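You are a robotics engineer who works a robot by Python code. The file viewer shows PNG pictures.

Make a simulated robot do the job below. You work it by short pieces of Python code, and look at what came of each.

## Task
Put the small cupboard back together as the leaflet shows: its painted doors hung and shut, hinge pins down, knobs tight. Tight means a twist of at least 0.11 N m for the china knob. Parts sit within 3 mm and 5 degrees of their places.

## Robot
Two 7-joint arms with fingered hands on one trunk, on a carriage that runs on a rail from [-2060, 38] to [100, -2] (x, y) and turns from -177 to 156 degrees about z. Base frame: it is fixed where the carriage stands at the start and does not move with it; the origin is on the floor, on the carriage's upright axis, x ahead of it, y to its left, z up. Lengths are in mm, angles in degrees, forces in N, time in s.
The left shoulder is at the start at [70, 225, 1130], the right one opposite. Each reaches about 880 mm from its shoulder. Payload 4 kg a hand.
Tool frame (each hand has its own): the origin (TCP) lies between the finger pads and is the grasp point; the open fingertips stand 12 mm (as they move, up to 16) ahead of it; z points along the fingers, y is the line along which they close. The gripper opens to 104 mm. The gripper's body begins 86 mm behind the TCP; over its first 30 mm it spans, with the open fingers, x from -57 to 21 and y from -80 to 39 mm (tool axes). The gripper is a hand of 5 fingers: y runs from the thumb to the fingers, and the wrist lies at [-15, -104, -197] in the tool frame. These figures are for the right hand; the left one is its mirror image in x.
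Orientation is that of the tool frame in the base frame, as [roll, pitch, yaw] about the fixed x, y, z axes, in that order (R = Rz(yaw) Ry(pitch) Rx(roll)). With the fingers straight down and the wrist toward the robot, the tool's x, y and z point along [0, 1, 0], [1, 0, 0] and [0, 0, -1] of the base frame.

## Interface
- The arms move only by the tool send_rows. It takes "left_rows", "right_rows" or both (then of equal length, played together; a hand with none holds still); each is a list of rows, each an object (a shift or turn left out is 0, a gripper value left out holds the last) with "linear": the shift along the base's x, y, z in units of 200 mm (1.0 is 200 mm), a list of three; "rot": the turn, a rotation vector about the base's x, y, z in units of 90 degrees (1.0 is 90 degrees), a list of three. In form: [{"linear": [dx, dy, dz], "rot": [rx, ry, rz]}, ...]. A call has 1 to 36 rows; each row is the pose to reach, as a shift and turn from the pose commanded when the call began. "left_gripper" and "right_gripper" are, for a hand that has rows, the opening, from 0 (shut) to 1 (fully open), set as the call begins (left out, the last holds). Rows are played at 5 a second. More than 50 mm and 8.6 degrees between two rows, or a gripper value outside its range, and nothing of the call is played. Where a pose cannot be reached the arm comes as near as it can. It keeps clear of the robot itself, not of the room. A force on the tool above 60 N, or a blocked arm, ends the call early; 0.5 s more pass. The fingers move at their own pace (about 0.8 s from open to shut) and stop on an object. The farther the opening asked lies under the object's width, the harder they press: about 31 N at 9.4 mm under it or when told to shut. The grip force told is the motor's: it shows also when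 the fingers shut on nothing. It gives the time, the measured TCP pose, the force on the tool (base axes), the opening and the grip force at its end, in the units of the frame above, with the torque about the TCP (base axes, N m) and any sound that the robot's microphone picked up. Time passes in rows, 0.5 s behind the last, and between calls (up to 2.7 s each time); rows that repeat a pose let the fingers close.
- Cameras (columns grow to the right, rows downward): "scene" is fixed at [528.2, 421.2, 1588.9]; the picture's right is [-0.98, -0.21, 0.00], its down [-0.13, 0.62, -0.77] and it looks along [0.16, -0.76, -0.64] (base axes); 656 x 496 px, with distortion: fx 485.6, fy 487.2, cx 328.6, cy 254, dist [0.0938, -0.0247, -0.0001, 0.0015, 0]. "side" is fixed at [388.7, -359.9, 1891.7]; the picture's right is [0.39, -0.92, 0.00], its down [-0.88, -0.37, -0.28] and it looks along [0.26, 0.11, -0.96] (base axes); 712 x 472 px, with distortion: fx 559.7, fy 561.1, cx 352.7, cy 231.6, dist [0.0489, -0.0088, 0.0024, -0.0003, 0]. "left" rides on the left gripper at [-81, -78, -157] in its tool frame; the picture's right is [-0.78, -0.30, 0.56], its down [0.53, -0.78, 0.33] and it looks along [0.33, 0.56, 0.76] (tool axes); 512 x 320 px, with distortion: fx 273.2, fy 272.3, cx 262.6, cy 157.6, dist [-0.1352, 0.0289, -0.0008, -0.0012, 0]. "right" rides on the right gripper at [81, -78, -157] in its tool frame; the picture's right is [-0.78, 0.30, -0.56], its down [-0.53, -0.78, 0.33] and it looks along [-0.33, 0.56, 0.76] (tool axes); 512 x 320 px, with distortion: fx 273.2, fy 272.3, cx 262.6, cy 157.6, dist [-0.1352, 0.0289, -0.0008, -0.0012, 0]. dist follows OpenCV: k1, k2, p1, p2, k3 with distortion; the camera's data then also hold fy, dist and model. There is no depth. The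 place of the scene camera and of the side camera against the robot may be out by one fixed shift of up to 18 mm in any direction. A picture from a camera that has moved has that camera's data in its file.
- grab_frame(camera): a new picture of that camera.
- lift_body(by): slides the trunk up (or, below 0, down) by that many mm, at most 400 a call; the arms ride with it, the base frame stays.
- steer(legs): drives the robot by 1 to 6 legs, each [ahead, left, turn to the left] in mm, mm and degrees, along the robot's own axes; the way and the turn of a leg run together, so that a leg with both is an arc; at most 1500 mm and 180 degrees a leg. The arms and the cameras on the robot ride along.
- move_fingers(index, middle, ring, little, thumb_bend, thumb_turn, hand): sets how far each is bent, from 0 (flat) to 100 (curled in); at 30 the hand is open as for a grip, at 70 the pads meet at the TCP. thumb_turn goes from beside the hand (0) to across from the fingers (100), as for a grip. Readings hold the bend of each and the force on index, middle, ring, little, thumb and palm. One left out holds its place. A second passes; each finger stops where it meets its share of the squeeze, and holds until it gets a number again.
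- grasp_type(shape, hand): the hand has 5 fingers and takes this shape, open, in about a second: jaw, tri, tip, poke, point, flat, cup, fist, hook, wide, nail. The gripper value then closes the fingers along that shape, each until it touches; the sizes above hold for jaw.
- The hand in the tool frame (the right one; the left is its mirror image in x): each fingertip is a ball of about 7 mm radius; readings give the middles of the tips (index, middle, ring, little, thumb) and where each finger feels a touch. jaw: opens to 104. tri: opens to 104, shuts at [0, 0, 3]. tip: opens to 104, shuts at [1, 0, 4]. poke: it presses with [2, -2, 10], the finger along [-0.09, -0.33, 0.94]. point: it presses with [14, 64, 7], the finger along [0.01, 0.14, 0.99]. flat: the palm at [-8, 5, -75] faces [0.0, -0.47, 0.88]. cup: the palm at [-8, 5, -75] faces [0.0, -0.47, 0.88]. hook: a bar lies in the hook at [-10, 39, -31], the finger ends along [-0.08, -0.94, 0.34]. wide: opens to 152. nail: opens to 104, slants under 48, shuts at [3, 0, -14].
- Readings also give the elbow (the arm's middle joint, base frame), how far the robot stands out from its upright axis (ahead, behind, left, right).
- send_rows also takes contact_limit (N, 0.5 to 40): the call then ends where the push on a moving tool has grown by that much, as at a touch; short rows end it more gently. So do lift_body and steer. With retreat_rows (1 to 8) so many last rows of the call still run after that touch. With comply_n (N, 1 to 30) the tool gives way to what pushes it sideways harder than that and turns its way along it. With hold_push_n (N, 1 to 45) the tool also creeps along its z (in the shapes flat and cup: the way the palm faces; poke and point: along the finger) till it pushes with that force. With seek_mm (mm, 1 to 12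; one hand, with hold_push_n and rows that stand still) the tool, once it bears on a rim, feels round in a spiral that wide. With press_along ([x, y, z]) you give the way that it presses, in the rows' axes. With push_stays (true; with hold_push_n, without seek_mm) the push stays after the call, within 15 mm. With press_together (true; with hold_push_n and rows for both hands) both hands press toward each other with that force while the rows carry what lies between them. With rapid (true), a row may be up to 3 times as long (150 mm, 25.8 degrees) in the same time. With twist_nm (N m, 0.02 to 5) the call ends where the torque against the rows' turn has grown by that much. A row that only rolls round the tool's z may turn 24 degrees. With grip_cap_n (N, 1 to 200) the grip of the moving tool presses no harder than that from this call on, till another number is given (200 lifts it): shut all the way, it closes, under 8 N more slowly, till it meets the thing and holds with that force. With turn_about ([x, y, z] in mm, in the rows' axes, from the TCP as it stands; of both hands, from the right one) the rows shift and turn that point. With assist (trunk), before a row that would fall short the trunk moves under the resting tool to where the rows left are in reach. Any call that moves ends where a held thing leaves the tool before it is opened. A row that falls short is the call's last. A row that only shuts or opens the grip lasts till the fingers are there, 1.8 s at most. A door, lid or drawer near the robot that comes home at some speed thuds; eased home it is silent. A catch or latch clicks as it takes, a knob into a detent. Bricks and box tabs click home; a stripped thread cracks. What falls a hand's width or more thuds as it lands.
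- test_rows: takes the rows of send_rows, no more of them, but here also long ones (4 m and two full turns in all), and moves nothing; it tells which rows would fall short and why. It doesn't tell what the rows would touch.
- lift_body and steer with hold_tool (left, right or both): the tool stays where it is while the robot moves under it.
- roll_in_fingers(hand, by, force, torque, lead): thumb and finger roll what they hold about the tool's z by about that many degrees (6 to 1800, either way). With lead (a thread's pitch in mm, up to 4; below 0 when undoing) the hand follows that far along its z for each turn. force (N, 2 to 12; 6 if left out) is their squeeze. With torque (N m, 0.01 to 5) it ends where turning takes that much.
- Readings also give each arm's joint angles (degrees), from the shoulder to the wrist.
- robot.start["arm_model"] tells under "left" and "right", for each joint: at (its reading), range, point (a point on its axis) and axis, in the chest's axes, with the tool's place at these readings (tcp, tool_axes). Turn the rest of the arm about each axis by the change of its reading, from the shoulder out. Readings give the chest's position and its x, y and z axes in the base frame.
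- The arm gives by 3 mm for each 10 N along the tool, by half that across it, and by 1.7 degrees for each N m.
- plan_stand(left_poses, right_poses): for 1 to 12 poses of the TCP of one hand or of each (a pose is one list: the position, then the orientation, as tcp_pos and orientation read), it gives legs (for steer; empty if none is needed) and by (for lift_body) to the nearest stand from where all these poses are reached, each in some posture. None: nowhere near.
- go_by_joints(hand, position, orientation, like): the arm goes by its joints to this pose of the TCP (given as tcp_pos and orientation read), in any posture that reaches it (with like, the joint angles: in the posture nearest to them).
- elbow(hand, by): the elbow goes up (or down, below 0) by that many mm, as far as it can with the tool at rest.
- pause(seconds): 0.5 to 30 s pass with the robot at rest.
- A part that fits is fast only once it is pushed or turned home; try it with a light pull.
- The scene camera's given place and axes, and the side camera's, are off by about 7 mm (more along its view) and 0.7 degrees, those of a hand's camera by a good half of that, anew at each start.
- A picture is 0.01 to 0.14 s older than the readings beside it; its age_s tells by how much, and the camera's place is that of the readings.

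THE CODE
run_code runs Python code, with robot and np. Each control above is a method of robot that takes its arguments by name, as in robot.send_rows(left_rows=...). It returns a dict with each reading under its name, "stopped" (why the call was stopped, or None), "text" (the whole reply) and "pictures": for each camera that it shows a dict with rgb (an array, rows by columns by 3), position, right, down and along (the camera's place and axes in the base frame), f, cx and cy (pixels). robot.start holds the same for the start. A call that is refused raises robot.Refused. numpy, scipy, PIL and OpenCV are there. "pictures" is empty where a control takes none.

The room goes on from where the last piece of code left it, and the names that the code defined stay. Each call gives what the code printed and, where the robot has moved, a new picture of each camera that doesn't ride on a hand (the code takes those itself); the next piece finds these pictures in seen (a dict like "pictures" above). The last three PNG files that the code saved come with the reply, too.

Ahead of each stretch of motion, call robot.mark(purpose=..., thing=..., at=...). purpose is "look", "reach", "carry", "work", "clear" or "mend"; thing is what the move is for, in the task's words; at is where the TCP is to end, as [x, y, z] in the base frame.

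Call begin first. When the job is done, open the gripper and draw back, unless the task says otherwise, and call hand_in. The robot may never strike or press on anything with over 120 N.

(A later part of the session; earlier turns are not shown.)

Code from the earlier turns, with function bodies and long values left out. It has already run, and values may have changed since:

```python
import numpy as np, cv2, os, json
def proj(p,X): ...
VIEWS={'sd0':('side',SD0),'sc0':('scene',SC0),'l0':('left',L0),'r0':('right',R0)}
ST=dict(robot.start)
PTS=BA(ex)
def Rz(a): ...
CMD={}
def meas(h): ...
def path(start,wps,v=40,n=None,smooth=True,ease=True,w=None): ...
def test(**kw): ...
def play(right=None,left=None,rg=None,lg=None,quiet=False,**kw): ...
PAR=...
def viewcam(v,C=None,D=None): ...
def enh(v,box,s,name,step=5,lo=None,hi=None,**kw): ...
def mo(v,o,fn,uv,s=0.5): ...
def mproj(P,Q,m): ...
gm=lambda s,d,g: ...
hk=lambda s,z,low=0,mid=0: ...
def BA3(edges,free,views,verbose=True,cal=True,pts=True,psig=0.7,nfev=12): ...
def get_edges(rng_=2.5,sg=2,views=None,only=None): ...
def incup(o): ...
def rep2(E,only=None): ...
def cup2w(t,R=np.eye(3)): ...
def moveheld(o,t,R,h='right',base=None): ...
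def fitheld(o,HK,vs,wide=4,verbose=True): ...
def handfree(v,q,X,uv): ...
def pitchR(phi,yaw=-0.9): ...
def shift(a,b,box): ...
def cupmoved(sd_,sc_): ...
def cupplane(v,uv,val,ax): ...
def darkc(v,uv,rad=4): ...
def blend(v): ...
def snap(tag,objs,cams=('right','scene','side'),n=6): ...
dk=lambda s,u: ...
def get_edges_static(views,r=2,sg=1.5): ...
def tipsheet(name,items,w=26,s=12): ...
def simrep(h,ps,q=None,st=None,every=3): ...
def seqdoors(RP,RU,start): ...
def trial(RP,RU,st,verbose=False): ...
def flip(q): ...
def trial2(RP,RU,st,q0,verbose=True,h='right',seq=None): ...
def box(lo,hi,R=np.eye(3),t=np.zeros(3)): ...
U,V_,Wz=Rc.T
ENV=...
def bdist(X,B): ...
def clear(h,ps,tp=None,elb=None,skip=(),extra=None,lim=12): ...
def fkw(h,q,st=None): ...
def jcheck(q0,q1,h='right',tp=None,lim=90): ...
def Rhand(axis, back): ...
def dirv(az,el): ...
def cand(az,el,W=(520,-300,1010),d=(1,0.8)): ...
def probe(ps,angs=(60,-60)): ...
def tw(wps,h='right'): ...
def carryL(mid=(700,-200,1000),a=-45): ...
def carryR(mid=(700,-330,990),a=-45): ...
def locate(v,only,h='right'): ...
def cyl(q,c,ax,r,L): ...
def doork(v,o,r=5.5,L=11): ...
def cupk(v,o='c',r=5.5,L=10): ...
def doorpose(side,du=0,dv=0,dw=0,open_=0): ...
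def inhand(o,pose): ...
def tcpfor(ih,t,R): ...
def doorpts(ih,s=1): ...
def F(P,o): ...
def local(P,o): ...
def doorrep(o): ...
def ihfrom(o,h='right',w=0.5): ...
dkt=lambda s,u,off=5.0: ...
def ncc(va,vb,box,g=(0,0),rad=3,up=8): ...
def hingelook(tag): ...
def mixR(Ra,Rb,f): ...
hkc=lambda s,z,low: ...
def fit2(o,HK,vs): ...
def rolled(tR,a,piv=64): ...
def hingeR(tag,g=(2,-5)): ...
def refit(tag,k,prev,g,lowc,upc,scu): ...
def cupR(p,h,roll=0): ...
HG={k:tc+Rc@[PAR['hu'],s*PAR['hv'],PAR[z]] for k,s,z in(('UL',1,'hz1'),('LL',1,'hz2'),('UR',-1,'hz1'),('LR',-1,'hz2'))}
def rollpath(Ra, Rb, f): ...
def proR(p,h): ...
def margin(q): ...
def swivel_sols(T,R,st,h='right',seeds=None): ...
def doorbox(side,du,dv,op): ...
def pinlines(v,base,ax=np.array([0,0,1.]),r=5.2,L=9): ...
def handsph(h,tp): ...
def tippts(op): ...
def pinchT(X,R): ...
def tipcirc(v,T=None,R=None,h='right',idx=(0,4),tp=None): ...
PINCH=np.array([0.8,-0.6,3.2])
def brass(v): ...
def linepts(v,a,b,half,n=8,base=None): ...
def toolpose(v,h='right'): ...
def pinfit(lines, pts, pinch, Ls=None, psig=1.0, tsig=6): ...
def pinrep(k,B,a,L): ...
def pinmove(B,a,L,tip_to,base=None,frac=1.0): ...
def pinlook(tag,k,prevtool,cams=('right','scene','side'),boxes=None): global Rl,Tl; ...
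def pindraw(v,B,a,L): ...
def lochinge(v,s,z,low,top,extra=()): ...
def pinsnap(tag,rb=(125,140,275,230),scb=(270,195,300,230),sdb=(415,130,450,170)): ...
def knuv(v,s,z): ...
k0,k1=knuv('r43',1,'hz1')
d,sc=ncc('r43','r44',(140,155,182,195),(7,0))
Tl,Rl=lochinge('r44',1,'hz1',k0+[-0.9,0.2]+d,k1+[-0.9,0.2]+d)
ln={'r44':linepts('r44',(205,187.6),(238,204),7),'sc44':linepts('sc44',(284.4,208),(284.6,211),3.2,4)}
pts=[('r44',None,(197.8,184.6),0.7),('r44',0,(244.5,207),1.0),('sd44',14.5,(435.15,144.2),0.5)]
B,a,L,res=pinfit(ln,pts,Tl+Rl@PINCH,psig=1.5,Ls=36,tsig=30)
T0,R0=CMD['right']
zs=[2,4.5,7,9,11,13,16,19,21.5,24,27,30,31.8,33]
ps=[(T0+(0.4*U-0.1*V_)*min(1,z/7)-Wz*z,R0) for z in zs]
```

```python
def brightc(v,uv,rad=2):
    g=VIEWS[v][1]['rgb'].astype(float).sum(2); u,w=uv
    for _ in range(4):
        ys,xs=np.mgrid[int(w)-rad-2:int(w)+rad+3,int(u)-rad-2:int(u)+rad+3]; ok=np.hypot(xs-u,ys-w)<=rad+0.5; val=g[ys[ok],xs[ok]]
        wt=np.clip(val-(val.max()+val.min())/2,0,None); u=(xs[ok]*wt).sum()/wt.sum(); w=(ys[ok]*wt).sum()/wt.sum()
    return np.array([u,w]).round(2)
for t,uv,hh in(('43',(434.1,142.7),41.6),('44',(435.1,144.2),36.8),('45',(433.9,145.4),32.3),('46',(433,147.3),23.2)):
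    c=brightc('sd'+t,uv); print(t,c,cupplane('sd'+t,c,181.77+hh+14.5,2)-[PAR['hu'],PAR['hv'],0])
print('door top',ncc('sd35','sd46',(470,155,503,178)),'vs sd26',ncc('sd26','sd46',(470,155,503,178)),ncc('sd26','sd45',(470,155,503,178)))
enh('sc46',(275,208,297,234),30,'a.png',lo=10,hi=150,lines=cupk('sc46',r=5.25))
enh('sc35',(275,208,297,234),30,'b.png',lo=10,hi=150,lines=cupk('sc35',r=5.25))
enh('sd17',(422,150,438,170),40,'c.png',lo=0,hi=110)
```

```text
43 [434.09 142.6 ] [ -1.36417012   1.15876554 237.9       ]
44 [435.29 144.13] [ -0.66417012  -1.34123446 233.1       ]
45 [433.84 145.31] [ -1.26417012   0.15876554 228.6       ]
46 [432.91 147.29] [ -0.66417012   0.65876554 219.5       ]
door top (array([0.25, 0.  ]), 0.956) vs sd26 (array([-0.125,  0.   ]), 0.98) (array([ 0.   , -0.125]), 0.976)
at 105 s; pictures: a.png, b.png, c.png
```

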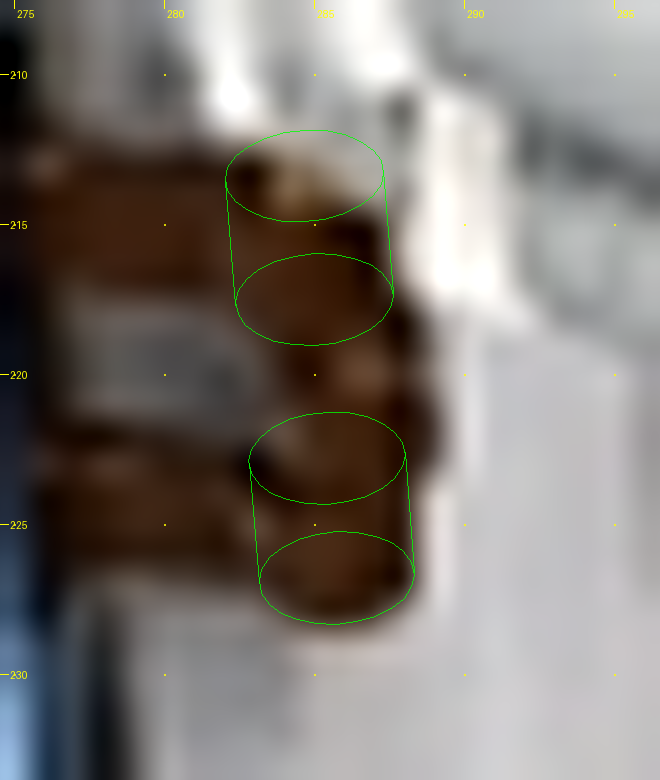

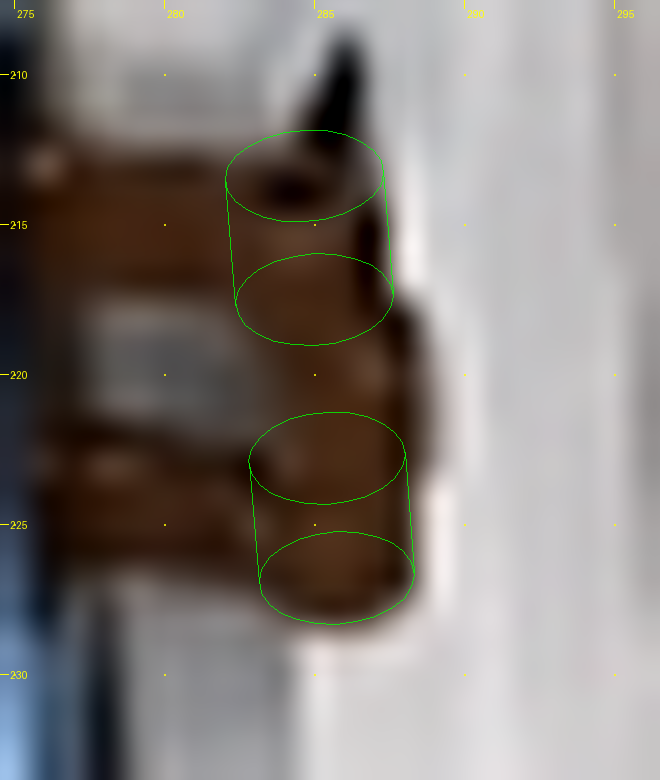

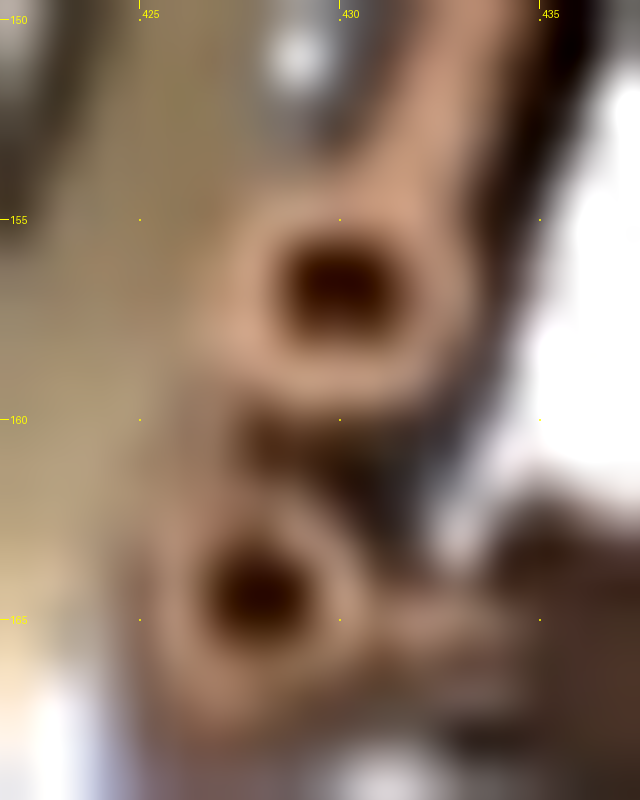

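```python
T0,R0=CMD['right']
seq=[(0,1.5),(1.0,1.6),(2.2,1.4),(2.2,0.2),(2.2,-1.0),(2.0,-2.5),(1.6,-4.5),(1.2,-7),(0.8,-10),(0.7,-12.5),(0.7,-15),(0.7,-18),(0.7,-21),(0.7,-23),(0.7,-24.3)]
ps=[(T0+du*U+dz*Wz-0.3*V_*min(1,du),R0) for du,dz in seq]
robot.mark(purpose='mend',thing='hinge pin',at=[float(x) for x in ps[-1][0]])
r=play(right=ps,contact_limit=6)
print(ST['right_fingertips'],'went',(T0-meas('right')[0]))
vs=snap('47','c')
enh('r47',(165,160,285,245),8,'a.png',lo=10,hi=130)
enh('sc47',(265,190,305,240),16,'b.png',lo=10,hi=170)
enh('sd47',(410,135,450,175),20,'c.png',lo=10,hi=190)
print('door top',ncc('sd26','sd47',(470,155,503,178)),cupmoved(VIEWS['sd47'][1]['rgb'],VIEWS['sc47'][1]['rgb']))
```

```text
right t 108.5 stopped: None | tcp [ 788.5 -339.7 1043.8] err [ 0.  -0.9  1.3] [0. 0. 0.] | F [-1.3, 0.1, 2.3] M [-0.04, -0.03, 0.02] | w 2.2 9.0 [8.4, 0.1, 0.1, 0.0, 9.1, 0.0] 
    q [3.8, 48.5, 22.6, 115.2, 48.3, -45.3, -76.8] elbow [321.0, -446.5, 914.7] chest z 1131.5
   * right_touch : [[1.1, 3.3, 6.7], None, None, None, [-0.1, -7.0, 5.1]]
   * right joints allow a turn about the tool's z of : [90.0, -210.0]
[[0.4, 9.7, 5.1], [-9.3, -1.8, -58.2], [-24.9, -3.4, -66.4], [-36.7, -5.9, -69.9], [1.0, -11.8, 3.4]] went [-0.7  1.1 23. ]
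door top (array([ 0.125, -0.125]), 0.974) [(array([ 0.11, -0.35], dtype=float32), 0.96), (array([ 0.14, -0.34], dtype=float32), 0.961), (array([-0.64,  0.07], dtype=float32), 0.923)]
at 108 s; pictures: scene, side, a.png, b.png, c.png
```

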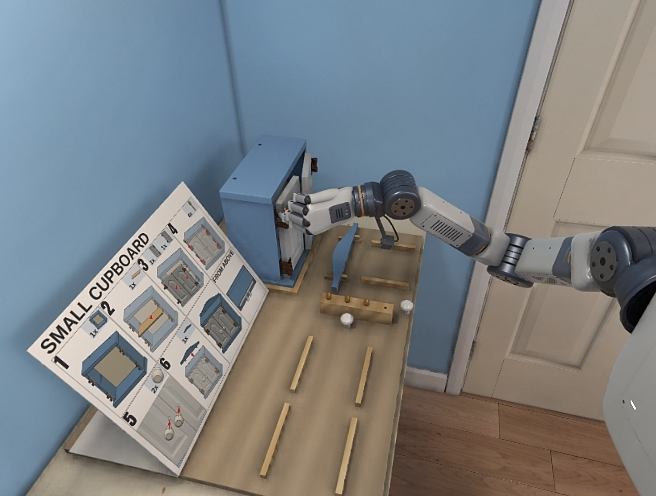

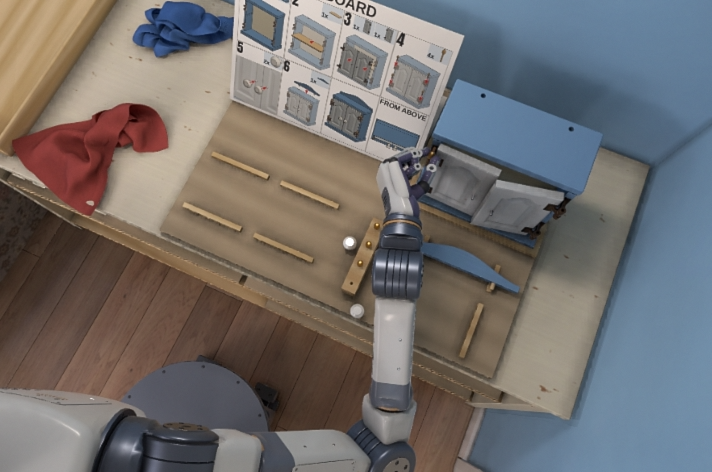

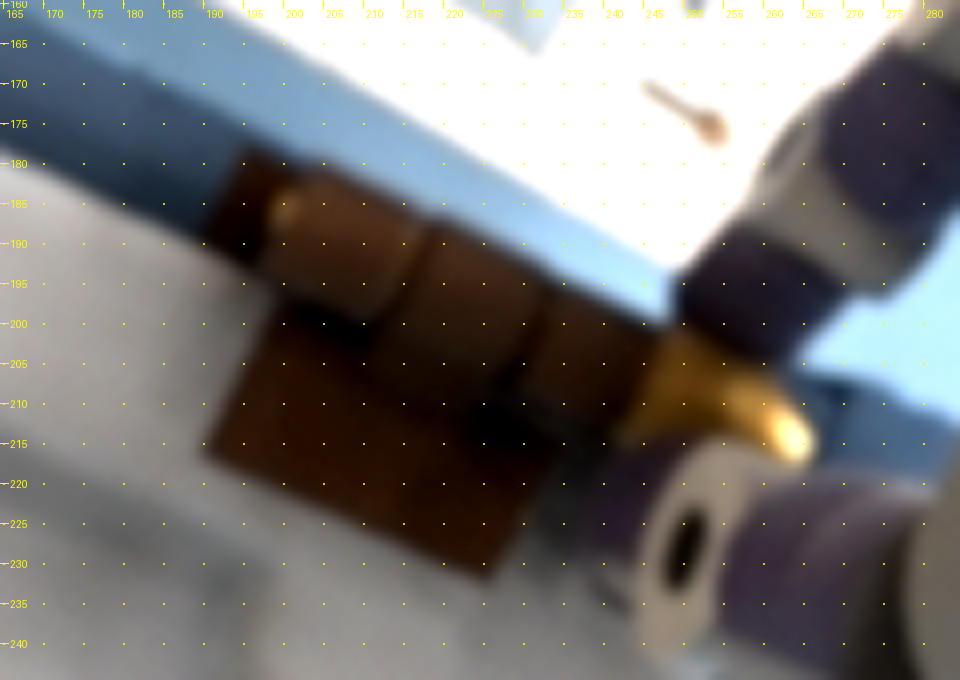

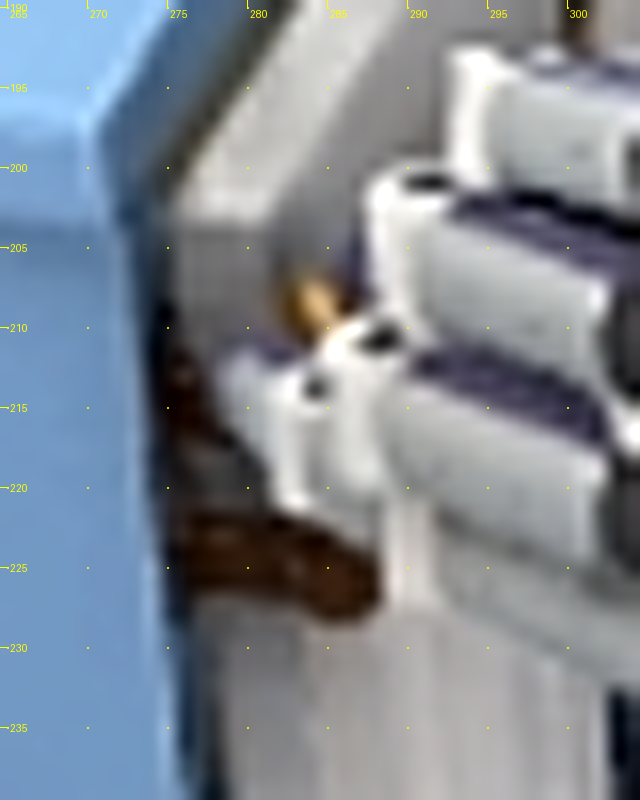

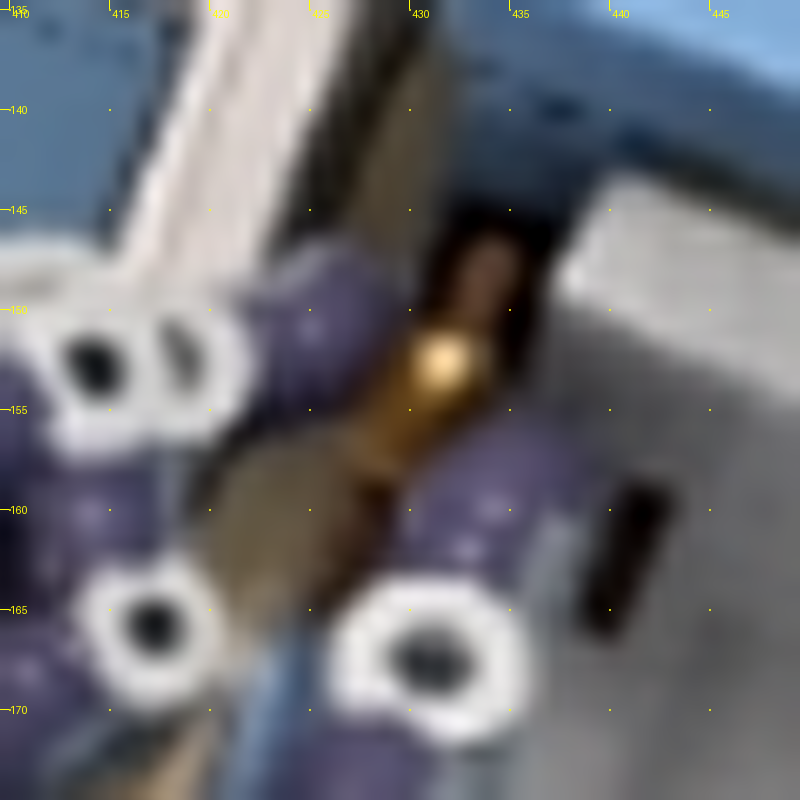

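```python
T0,R0=CMD['right']; hd=R0[:,2]*[1,1,0]; hd/=np.linalg.norm(hd)
robot.mark(purpose='clear',thing='hinge pin',at=[float(x) for x in T0-30*hd])
r=play(right=[(T0+[0,0,0.3],R0),(T0+[0,0,0.5],R0)],rg=0.25,quiet=True); print(ST['right_fingertips'])
T0,R0=CMD['right']
RB=proR(25,15); PINCH=np.array([0.8,-0.6,3.3])
G3=np.array([*PTS['P3'][:2],PAR['kz']+8.0]); Tg=pinchT(G3,RB)-[0,0,3]
wps=[(T0-25*hd+[0,0,3],R0),(np.array([690,-315,1005.]),mixR(R0,RB,0.4)),(Tg-40*RB[:,2]+[0,0,28],mixR(R0,RB,0.95)),(Tg-22*RB[:,2]+[0,0,6],RB),(Tg-12*RB[:,2],RB)]
ps=[(T0-5*hd+[0,0,0.5],R0)]+path((T0,R0),wps,v=36)
ENV['pins']=box((607,-298,870),(700,-284,887))
print(len(ps),clear('right',[(T+[0,0,3],R) for T,R in ps],tp=tippts(26),lim=15)); test(right=ps)
robot.mark(purpose='reach',thing='hinge pin',at=[float(x) for x in Tg])
r=play(right=ps)
def blocklook(tag,n,G):
    global Tl,Rl
    vs=snap(tag,'ck'); v='r'+tag
    Tl,Rl=locate(v,'k'); Bn=np.array([*PTS[n][:2],PAR['kz']])
    u=proj(viewcam('sd'+tag),Bn)[0].astype(int); w=proj(viewcam('sc'+tag),Bn)[0].astype(int)
    enh(v,(190,150,300,260),8,'a.png',lines=tipcirc(v,Tl,Rl)+pinlines(v,Bn))
    enh('sd'+tag,(u[0]-25,u[1]-20,u[0]+25,u[1]+30),14,'b.png',lines=tipcirc('sd'+tag,Tl,Rl)+pinlines('sd'+tag,Bn))
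    enh('sc'+tag,(w[0]-20,w[1]-30,w[0]+35,w[1]+18),14,'c.png',lines=tipcirc('sc'+tag,Tl,Rl)+pinlines('sc'+tag,Bn))
    print('grip point in tool',(Rl.T@(G-Tl)).round(1),ST['right_fingertips'][0],ST['right_fingertips'][4])
blocklook('48','P3',G3)
```

```text
[[0.5, 21.0, 3.9], [-9.3, -4.0, -48.5], [-25.8, -6.9, -55.7], [-36.3, -7.8, -61.5], [0.0, -21.1, 2.8]]
12 {'cup': (14.7, 'idx', 0), 'h1hz1': (6.8, 'th', 0), 'doorL': (11.4, 'th', 0), 'block': (7.0, 'idx', 11), 'pins': (6.3, 'idx', 11)}
every row is in reach
right fingertips at the last pose, as now bent (base frame): [[599.0, -274.0, 881.0], [564.0, -310.0, 911.0], [564.0, -312.0, 929.0], [564.0, -314.0, 942.0], [609.0, -315.0, 881.0]]
right t 113.0 stopped: None | tcp [ 601.9 -294.7  882.3] err [ 1.5 -0.6 -0.3] [-0.1  0.2 -0.4] | F [0.3, 0.5, -1.0] M [-0.02, -0.01, 0.0] | w 27.9 0.1 [0.0, 0.0, 0.0, 0.0, 0.1, 0.0] 
    q [-29.4, 33.6, 44.2, 119.3, 103.5, -66.4, -130.5] elbow [156.4, -426.7, 883.4] chest z 1130.7
   * right joints allow a turn about the tool's z of : [190.0, -130.0]
located [ 600.99 -294.92  883.72] cmd [ 600.39 -294.13  882.62] read [601.9, -294.7, 882.3] rot vs cmd [ 0.12 -0.14 -0.26] VD [ 0.06 -0.34 -0.13  0.04 -0.36  0.11]
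grip point in tool [-0.7  0.4 14.2] [0.5, 21.0, 3.9] [0.0, -21.1, 2.8]
at 113 s; pictures: scene, side, a.png, b.png, c.png
```

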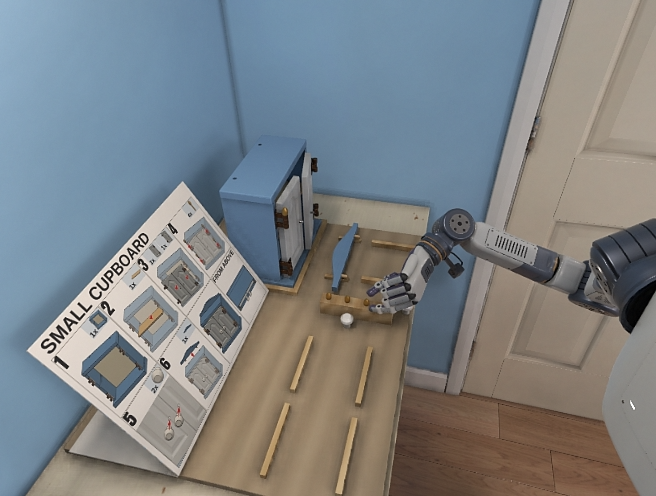

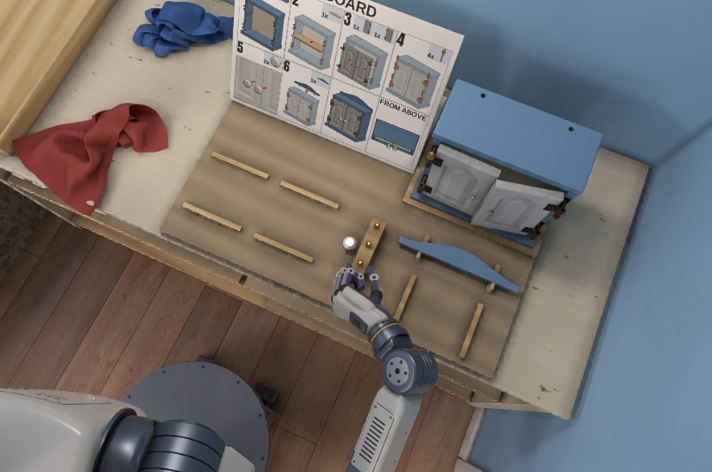

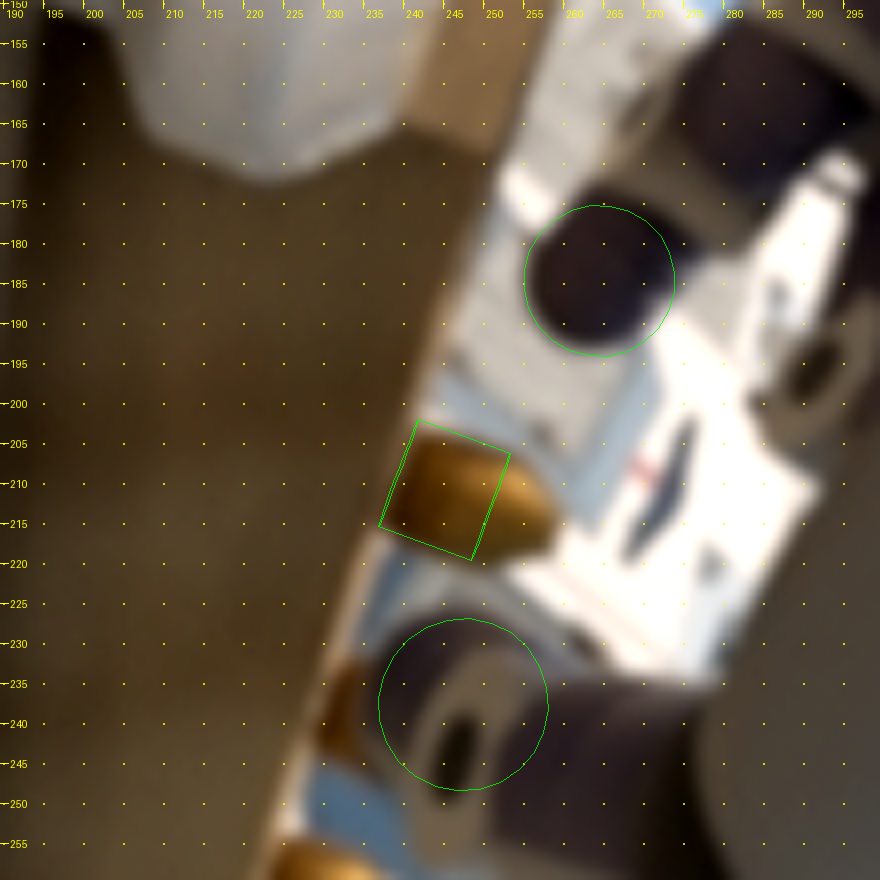

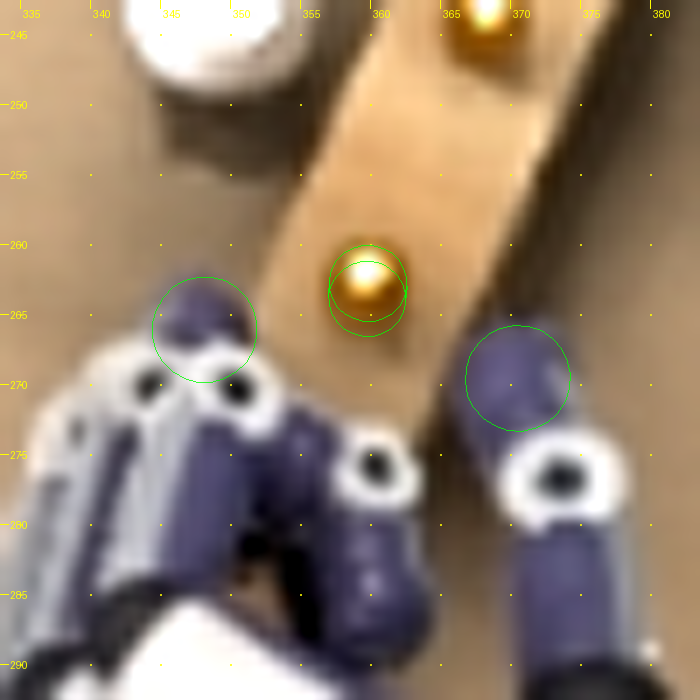

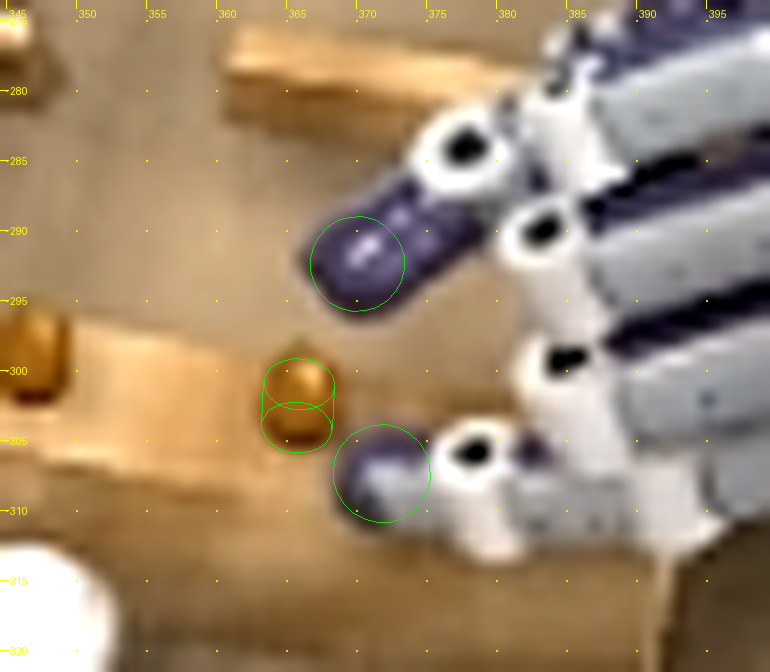

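```python
PINCH=np.array([0.8,-0.6,3.6])
d=G3+[0,0,0.3]-(Tl+Rl@PINCH); print(d)
T0,R0=CMD['right']; R1=RB@Rl.T@R0
r=play(right=path((T0,R0),[(T0+d,R1)],n=3,ease=False),contact_limit=3)
blocklook('49','P3',G3)
enh('sc49',(275,205,300,280),12,'c.png',lo=10,hi=150,lines=cupk('sc49',r=5.25))
print('lower leaf shift',ncc('sd35','sd49',(424,184,435,196)),'upper',ncc('sd35','sd49',(436,156,446,169)))
```

```text
[ 9.64051662  3.54429166 -2.75076328]
right t 114.2 stopped: None | tcp [ 610.4 -291.7  879. ] err [ 0.4 -1.1 -0.9] [ 0.1 -0.1 -0.1] | F [-0.9, 0.2, -0.6] M [0.03, -0.01, 0.02] | w 27.9 0.1 [0.0, 0.0, 0.0, 0.0, 0.0, 0.0] 
    q [-27.7, 34.6, 42.2, 117.8, 103.0, -66.0, -130.7] elbow [164.3, -426.8, 882.1] chest z 1130.7
   * right joints allow a turn about the tool's z of : [190.0, -180.0]
located [ 610.37 -290.9   880.64] cmd [ 610.03 -290.58  879.87] read [610.4, -291.7, 879.0] rot vs cmd [ 0.22 -0.24  0.  ] VD [ 0.61  0.04 -0.03  0.04 -0.25  0.05]
grip point in tool [ 0.7 -1.1  3.7] [0.5, 21.0, 3.9] [0.0, -21.1, 2.8]
lower leaf shift (array([-0.125, -0.25 ]), 0.987) upper (array([ 0.125, -0.75 ]), 0.989)
at 114 s; pictures: scene, side, a.png, b.png, c.png
```

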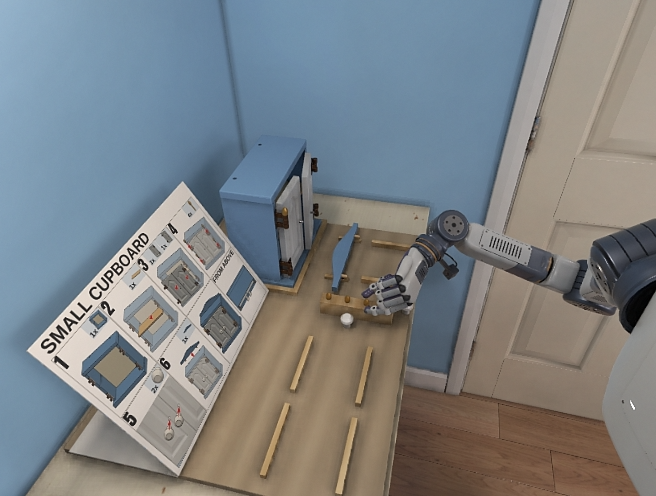

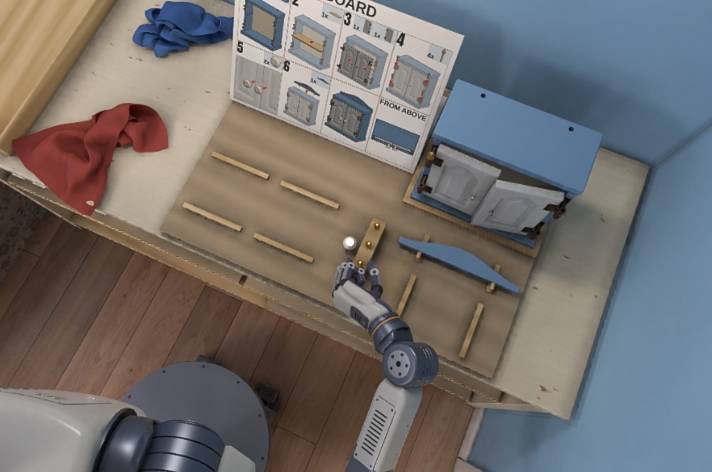

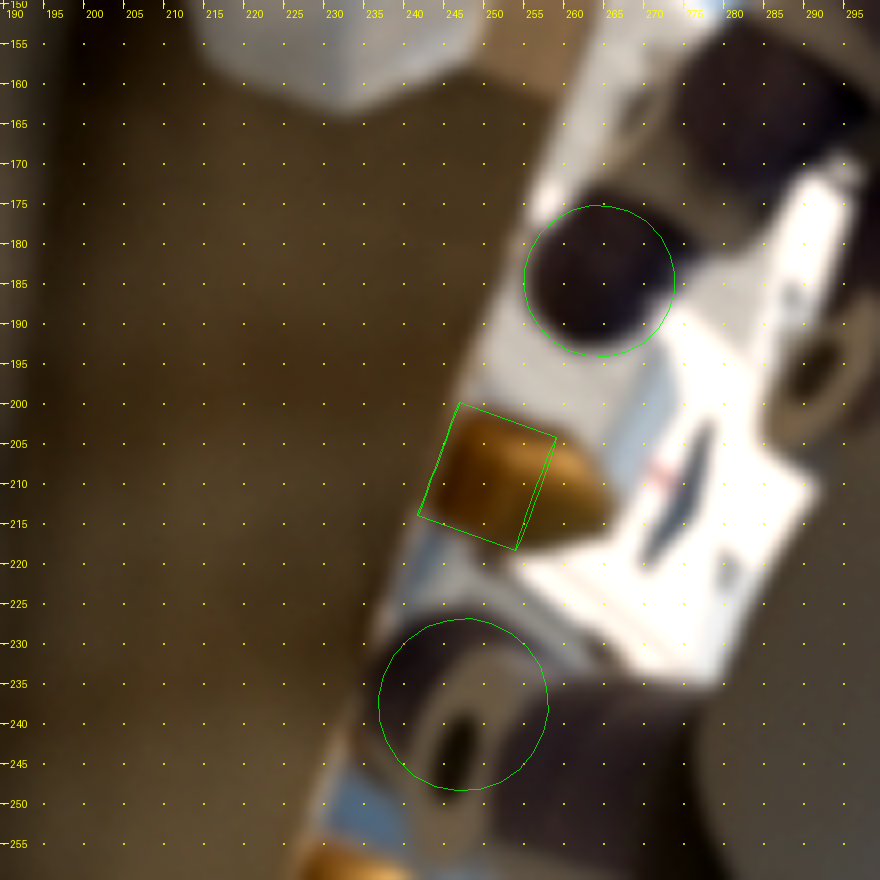

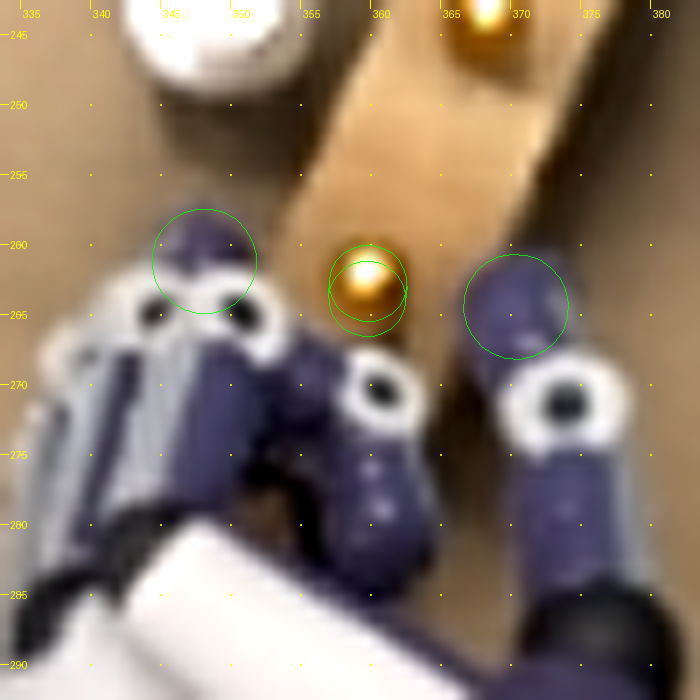

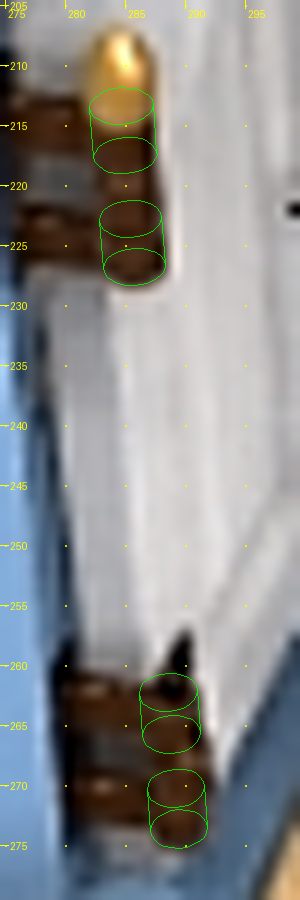

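```python
T0,R0=CMD['right']
r=play(right=[(T0,R0)]*4,rg=0.0,grip_cap_n=10)
print(ST['right_fingertips'])
assert min(ST['right_finger forces'][0],ST['right_finger forces'][4])>6
PINCH=np.array([0.8,-0.6,4.3])
RH_L=Rz(-37)@R0
Rnom=proR(25,-22)
def hov(k,du,dz,Rn,bias): return pinchT(HG[k]+[0,0,43.3+dz]+du*U,Rn)+bias
bias=np.array([1.0,-0.5,-2.0])
up=[(T0+[0,0,z],R0) for z in(3,9,17,26,36,46)]
top=(hov('LL',-1,14,Rnom,bias),RH_L); end=(hov('LL',-1,7,Rnom,bias),RH_L)
ps=up+path(up[-1],[(T0+[25,-3,72],Rz(-7)@R0),(top[0]+[-45,12,2],Rz(7)@RH_L),top],v=36)+path(top,[end],n=2,ease=False)
pinpts=np.array([PINCH+R0.T@[0,0,-z] for z in(-9,10,25,44)])
print(len(ps),clear('right',ps[6:],extra=pinpts,lim=15)); test(right=ps)
robot.mark(purpose='carry',thing='hinge pin',at=[float(x) for x in hov('LL',0,-36,Rnom,0)])
r=play(right=ps)
pinsnap('50',scb=(274,238,304,278),sdb=(405,158,440,198))
```

```text
right t 116.1 stopped: None | tcp [ 610.4 -291.4  879.4] err [ 0.4 -0.8 -0.5] [ 0.1 -0.1 -0.1] | F [0.6, 1.0, 1.0] M [-0.01, 0.01, -0.01] | w 7.6 9.9 [9.4, 0.0, 0.0, 0.0, 8.7, 0.1] 
    q [-27.7, 34.6, 42.2, 117.9, 103.0, -66.0, -130.7] elbow [164.3, -426.8, 882.1] chest z 1130.7
   * left_mean force : [-0.16, -0.02, -0.16]
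   * right_mean force : [-0.06, 0.24, 0.19]
   * right_touch : [[1.0, 4.1, 3.0], None, None, None, [-0.6, -8.1, 3.7]]
   * right joints allow a turn about the tool's z of : [190.0, -180.0]
[[1.5, 8.8, 3.5], [-9.1, -3.8, -53.6], [-25.2, -7.4, -62.0], [-36.2, -6.7, -68.0], [-0.2, -12.7, 2.4]]
16 {'pins': (4.9, 'held', 0), 'h1hz1': (2.5, 'ring', 7), 'h1hz2': (4.3, 'held', 9), 'doorL': (4.8, 'th', 7), 'cup': (11.8, 'idx', 9)}
every row is in reach
right fingertips at the last pose, as now bent (base frame): [[796.0, -335.0, 958.0], [746.0, -329.0, 991.0], [745.0, -331.0, 1009.0], [744.0, -331.0, 1022.0], [787.0, -355.0, 959.0]]
right t 119.8 stopped: None | tcp [ 789.3 -341.5  959.6] err [ 0.4 -1.2 -0.6] [ 0.1 -0.1  0.1] | F [-1.4, 0.0, -0.5] M [-0.05, 0.0, -0.01] | w 7.6 9.9 [9.1, 0.0, 0.1, 0.0, 8.8, 0.0] 
    q [-0.8, 53.3, 18.0, 109.8, 54.1, -44.9, -70.7] elbow [308.1, -465.3, 934.2] chest z 1131.0
   * right_touch : [[0.9, 4.2, 4.9], None, None, None, [-1.0, -8.3, 4.1]]
   * right joints allow a turn about the tool's z of : [80.0, -210.0]
at 120 s; pictures: scene, side, a.png, b.png, c.png
```

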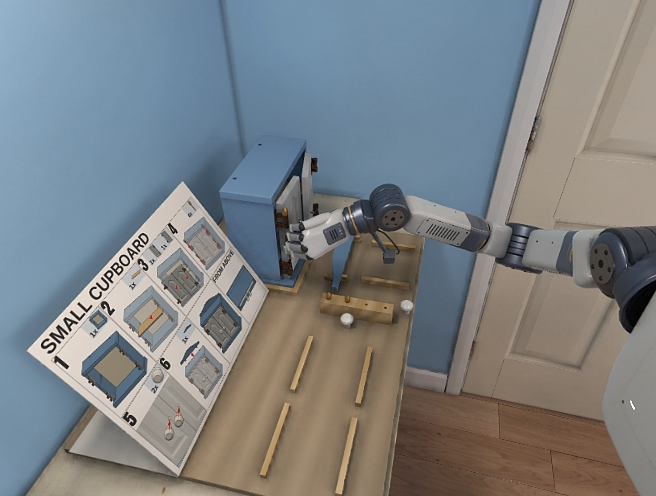

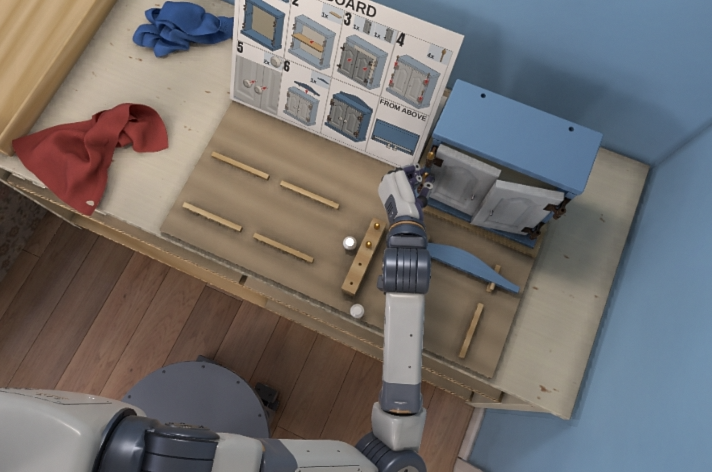

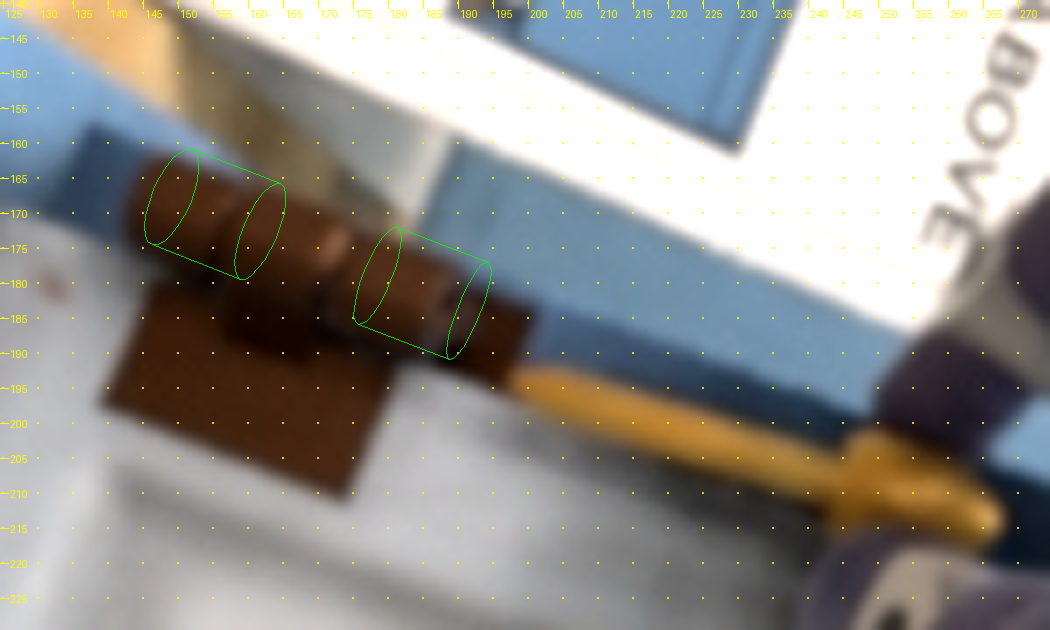

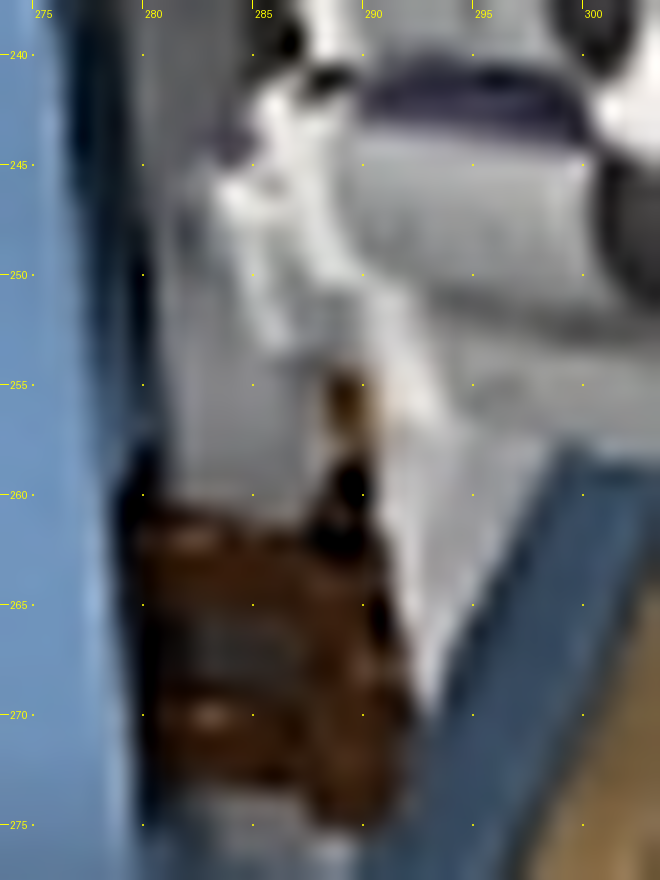

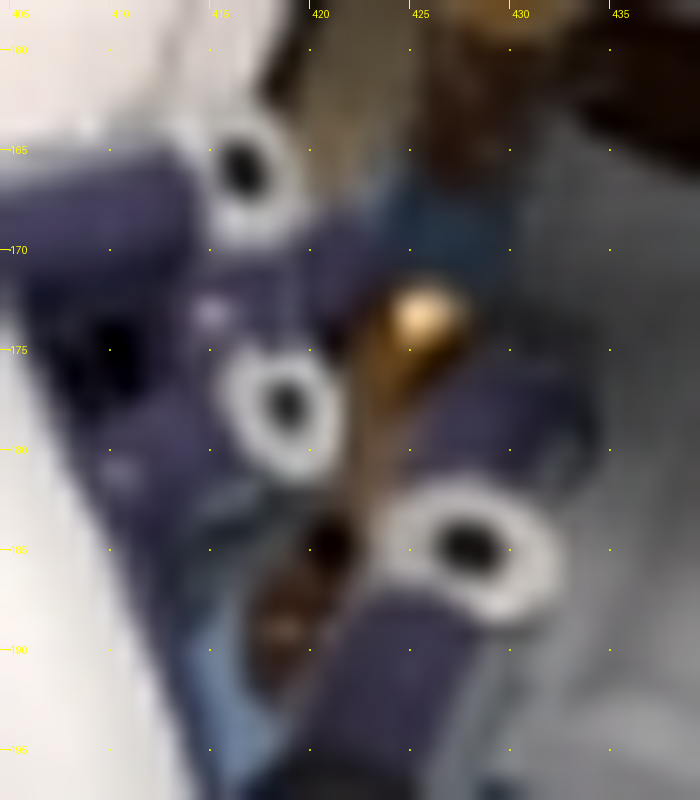

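```python
k0,k1=knuv('r50',1,'hz2'); print(k0,k1)
Tl,Rl=lochinge('r50',1,'hz2',k0+[-2.5,-0.3],k1+[-2.5,-0.3]); print(Tl)
ln={'r50':linepts('r50',(205,195.5),(240,207),7),'sc50':linepts('sc50',(289.4,255),(289.5,257),3,3)}
c=brightc('sd50',(425.6,173.2))
pts=[('r50',None,(196.8,193.6),0.7),('r50',0,(245.3,208),1.0),('sd50',14.5,c,0.35)]
B,a,L,res=pinfit(ln,pts,Tl+Rl@PINCH,psig=1.5,Ls=36,tsig=6); pinrep('LL',B,a,L); print(res,Rl.T@a,ln['sc50'])
enh('r50',(135,155,235,210),10,'a.png',lines=cupk('r50',r=5.25)+pindraw('r50',B,a,L),lo=10,hi=110)
enh('sc50',(280,245,298,278),26,'b.png',lines=cupk('sc50',r=5.25)+pindraw('sc50',B,a,L),lo=10,hi=170)
print(darkc('sd35',(421,184.7),2),proj(viewcam('sd35'),HG['LL']))
```

```text
[155.48282852 170.1780773 ] [185.0600058  181.47219264]
r50 [ 1.48  0.21  0.4   0.01 -0.05  0.  ]

pts>0.8px []
[ 789.60838021 -341.25173298  961.61975924]
tip [-1.54 -4.59  7.58] head base [-0.69 -2.54 43.51] lean (du,dv per height, deg) [1.35 3.27] L 36
[-0.3 -0.2 -0.2  0.2  0.3  0.1  0.1  0.5  0.3  0.   0.1 -0.8 -0.4  0.6  0.6  0.6 -0.1 -0.9 -0.4  0.7  0.2  0.5  0. ] [-0.90505504  0.06296506 -0.42060764] [[289.30804172 255.00459791]
 [289.36409952 256.00429502]
 [289.52029198 256.9989854 ]]
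(np.float64(421.07), np.float64(184.61)) [[421.03949165 184.47404302]]
at 120 s; pictures: a.png, b.png
```

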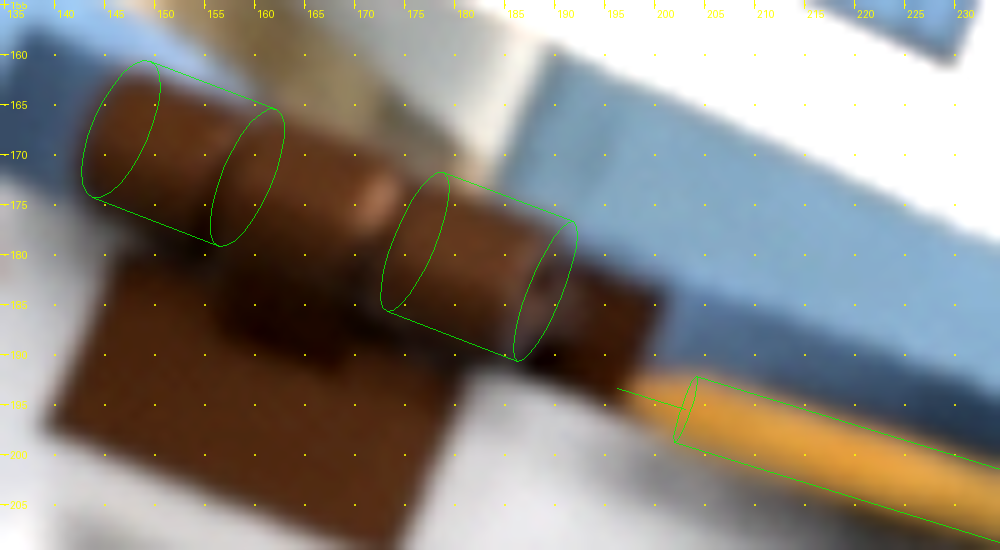

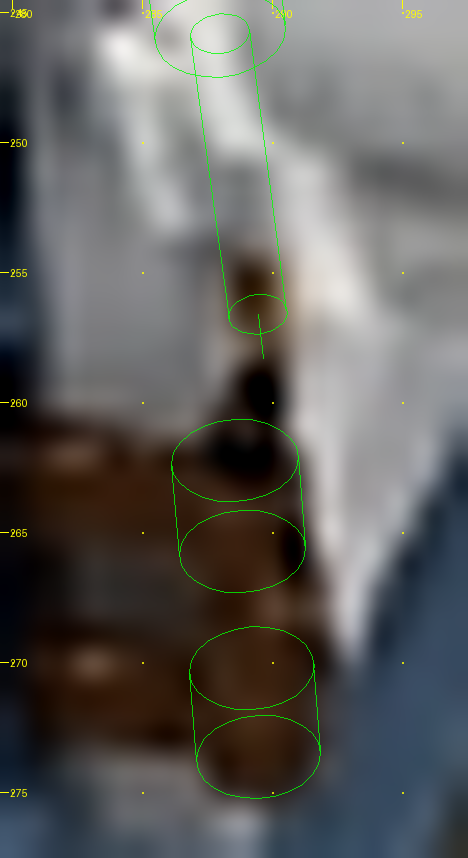

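```python
INH=(Rl.T@(B-Tl),Rl.T@a)
w1=pinmove(B,a,L,HG['LL']+[0,0,6]-0.3*U-0.8*V_); w2=pinmove(B,a,L,HG['LL']+[0,0,2]-0.1*U-0.6*V_)
r=play(right=path(CMD['right'],[w1],n=2,ease=False)+path(w1,[w2],n=2,ease=False))
pinsnap('51',scb=(274,238,304,278),sdb=(405,158,440,198))
def refit_pin(tag,k,s,z,ref,refk,box,g,scl,sdh,rl=((205,195.5),(240,207)),tipuv=(196.8,193.6),base=(245.3,208),extra=()):
    global Tl,Rl,B,a,L
    d,sc=ncc('r'+ref,'r'+tag,box,g,rad=7); print('knuckle shift',d,sc)
    Tl,Rl=lochinge('r'+tag,s,z,None if refk[0] is None else refk[0]+d,refk[1]+d)
    ln={'r'+tag:linepts('r'+tag,*rl,7)}
    if scl: ln['sc'+tag]=linepts('sc'+tag,*scl,3,3)
    pts=[('r'+tag,None,tipuv,0.7),('r'+tag,0,base,1.0)]+list(extra)
    if sdh: pts.append(('sd'+tag,14.5,brightc('sd'+tag,sdh),0.35))
    B,a,L,res=pinfit(ln,pts,Tl+Rl@PINCH,psig=1.5,Ls=36,tsig=6); pinrep(k,B,a,L); print(res)
    enh('r'+tag,(135,155,275,225),7,'a.png',lines=cupk('r'+tag,r=5.25)+pindraw('r'+tag,B,a,L),lo=10,hi=110)
    return d
REFK=(k0+[-2.5,0.0],k1+[-2.5,0.0])
```

```text
right t 121.0 stopped: None | tcp [ 788.7 -340.4  954.9] err [-0.6 -1.6  0.1] [0.2 0.2 0.2] | F [-0.3, 0.2, -0.1] M [-0.02, -0.02, 0.0] | w 6.7 9.9 [9.0, 0.0, 0.0, 0.0, 8.7, 0.0] 
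    q [-1.4, 50.7, 19.2, 109.3, 55.7, -43.0, -72.2] elbow [304.8, -456.0, 919.7] chest z 1129.4
   * right_touch : [[1.1, 3.2, 4.9], None, None, None, [-0.1, -8.2, 3.8]]
   * right joints allow a turn about the tool's z of : [80.0, -210.0]
at 121 s; pictures: scene, side, a.png, b.png, c.png
```

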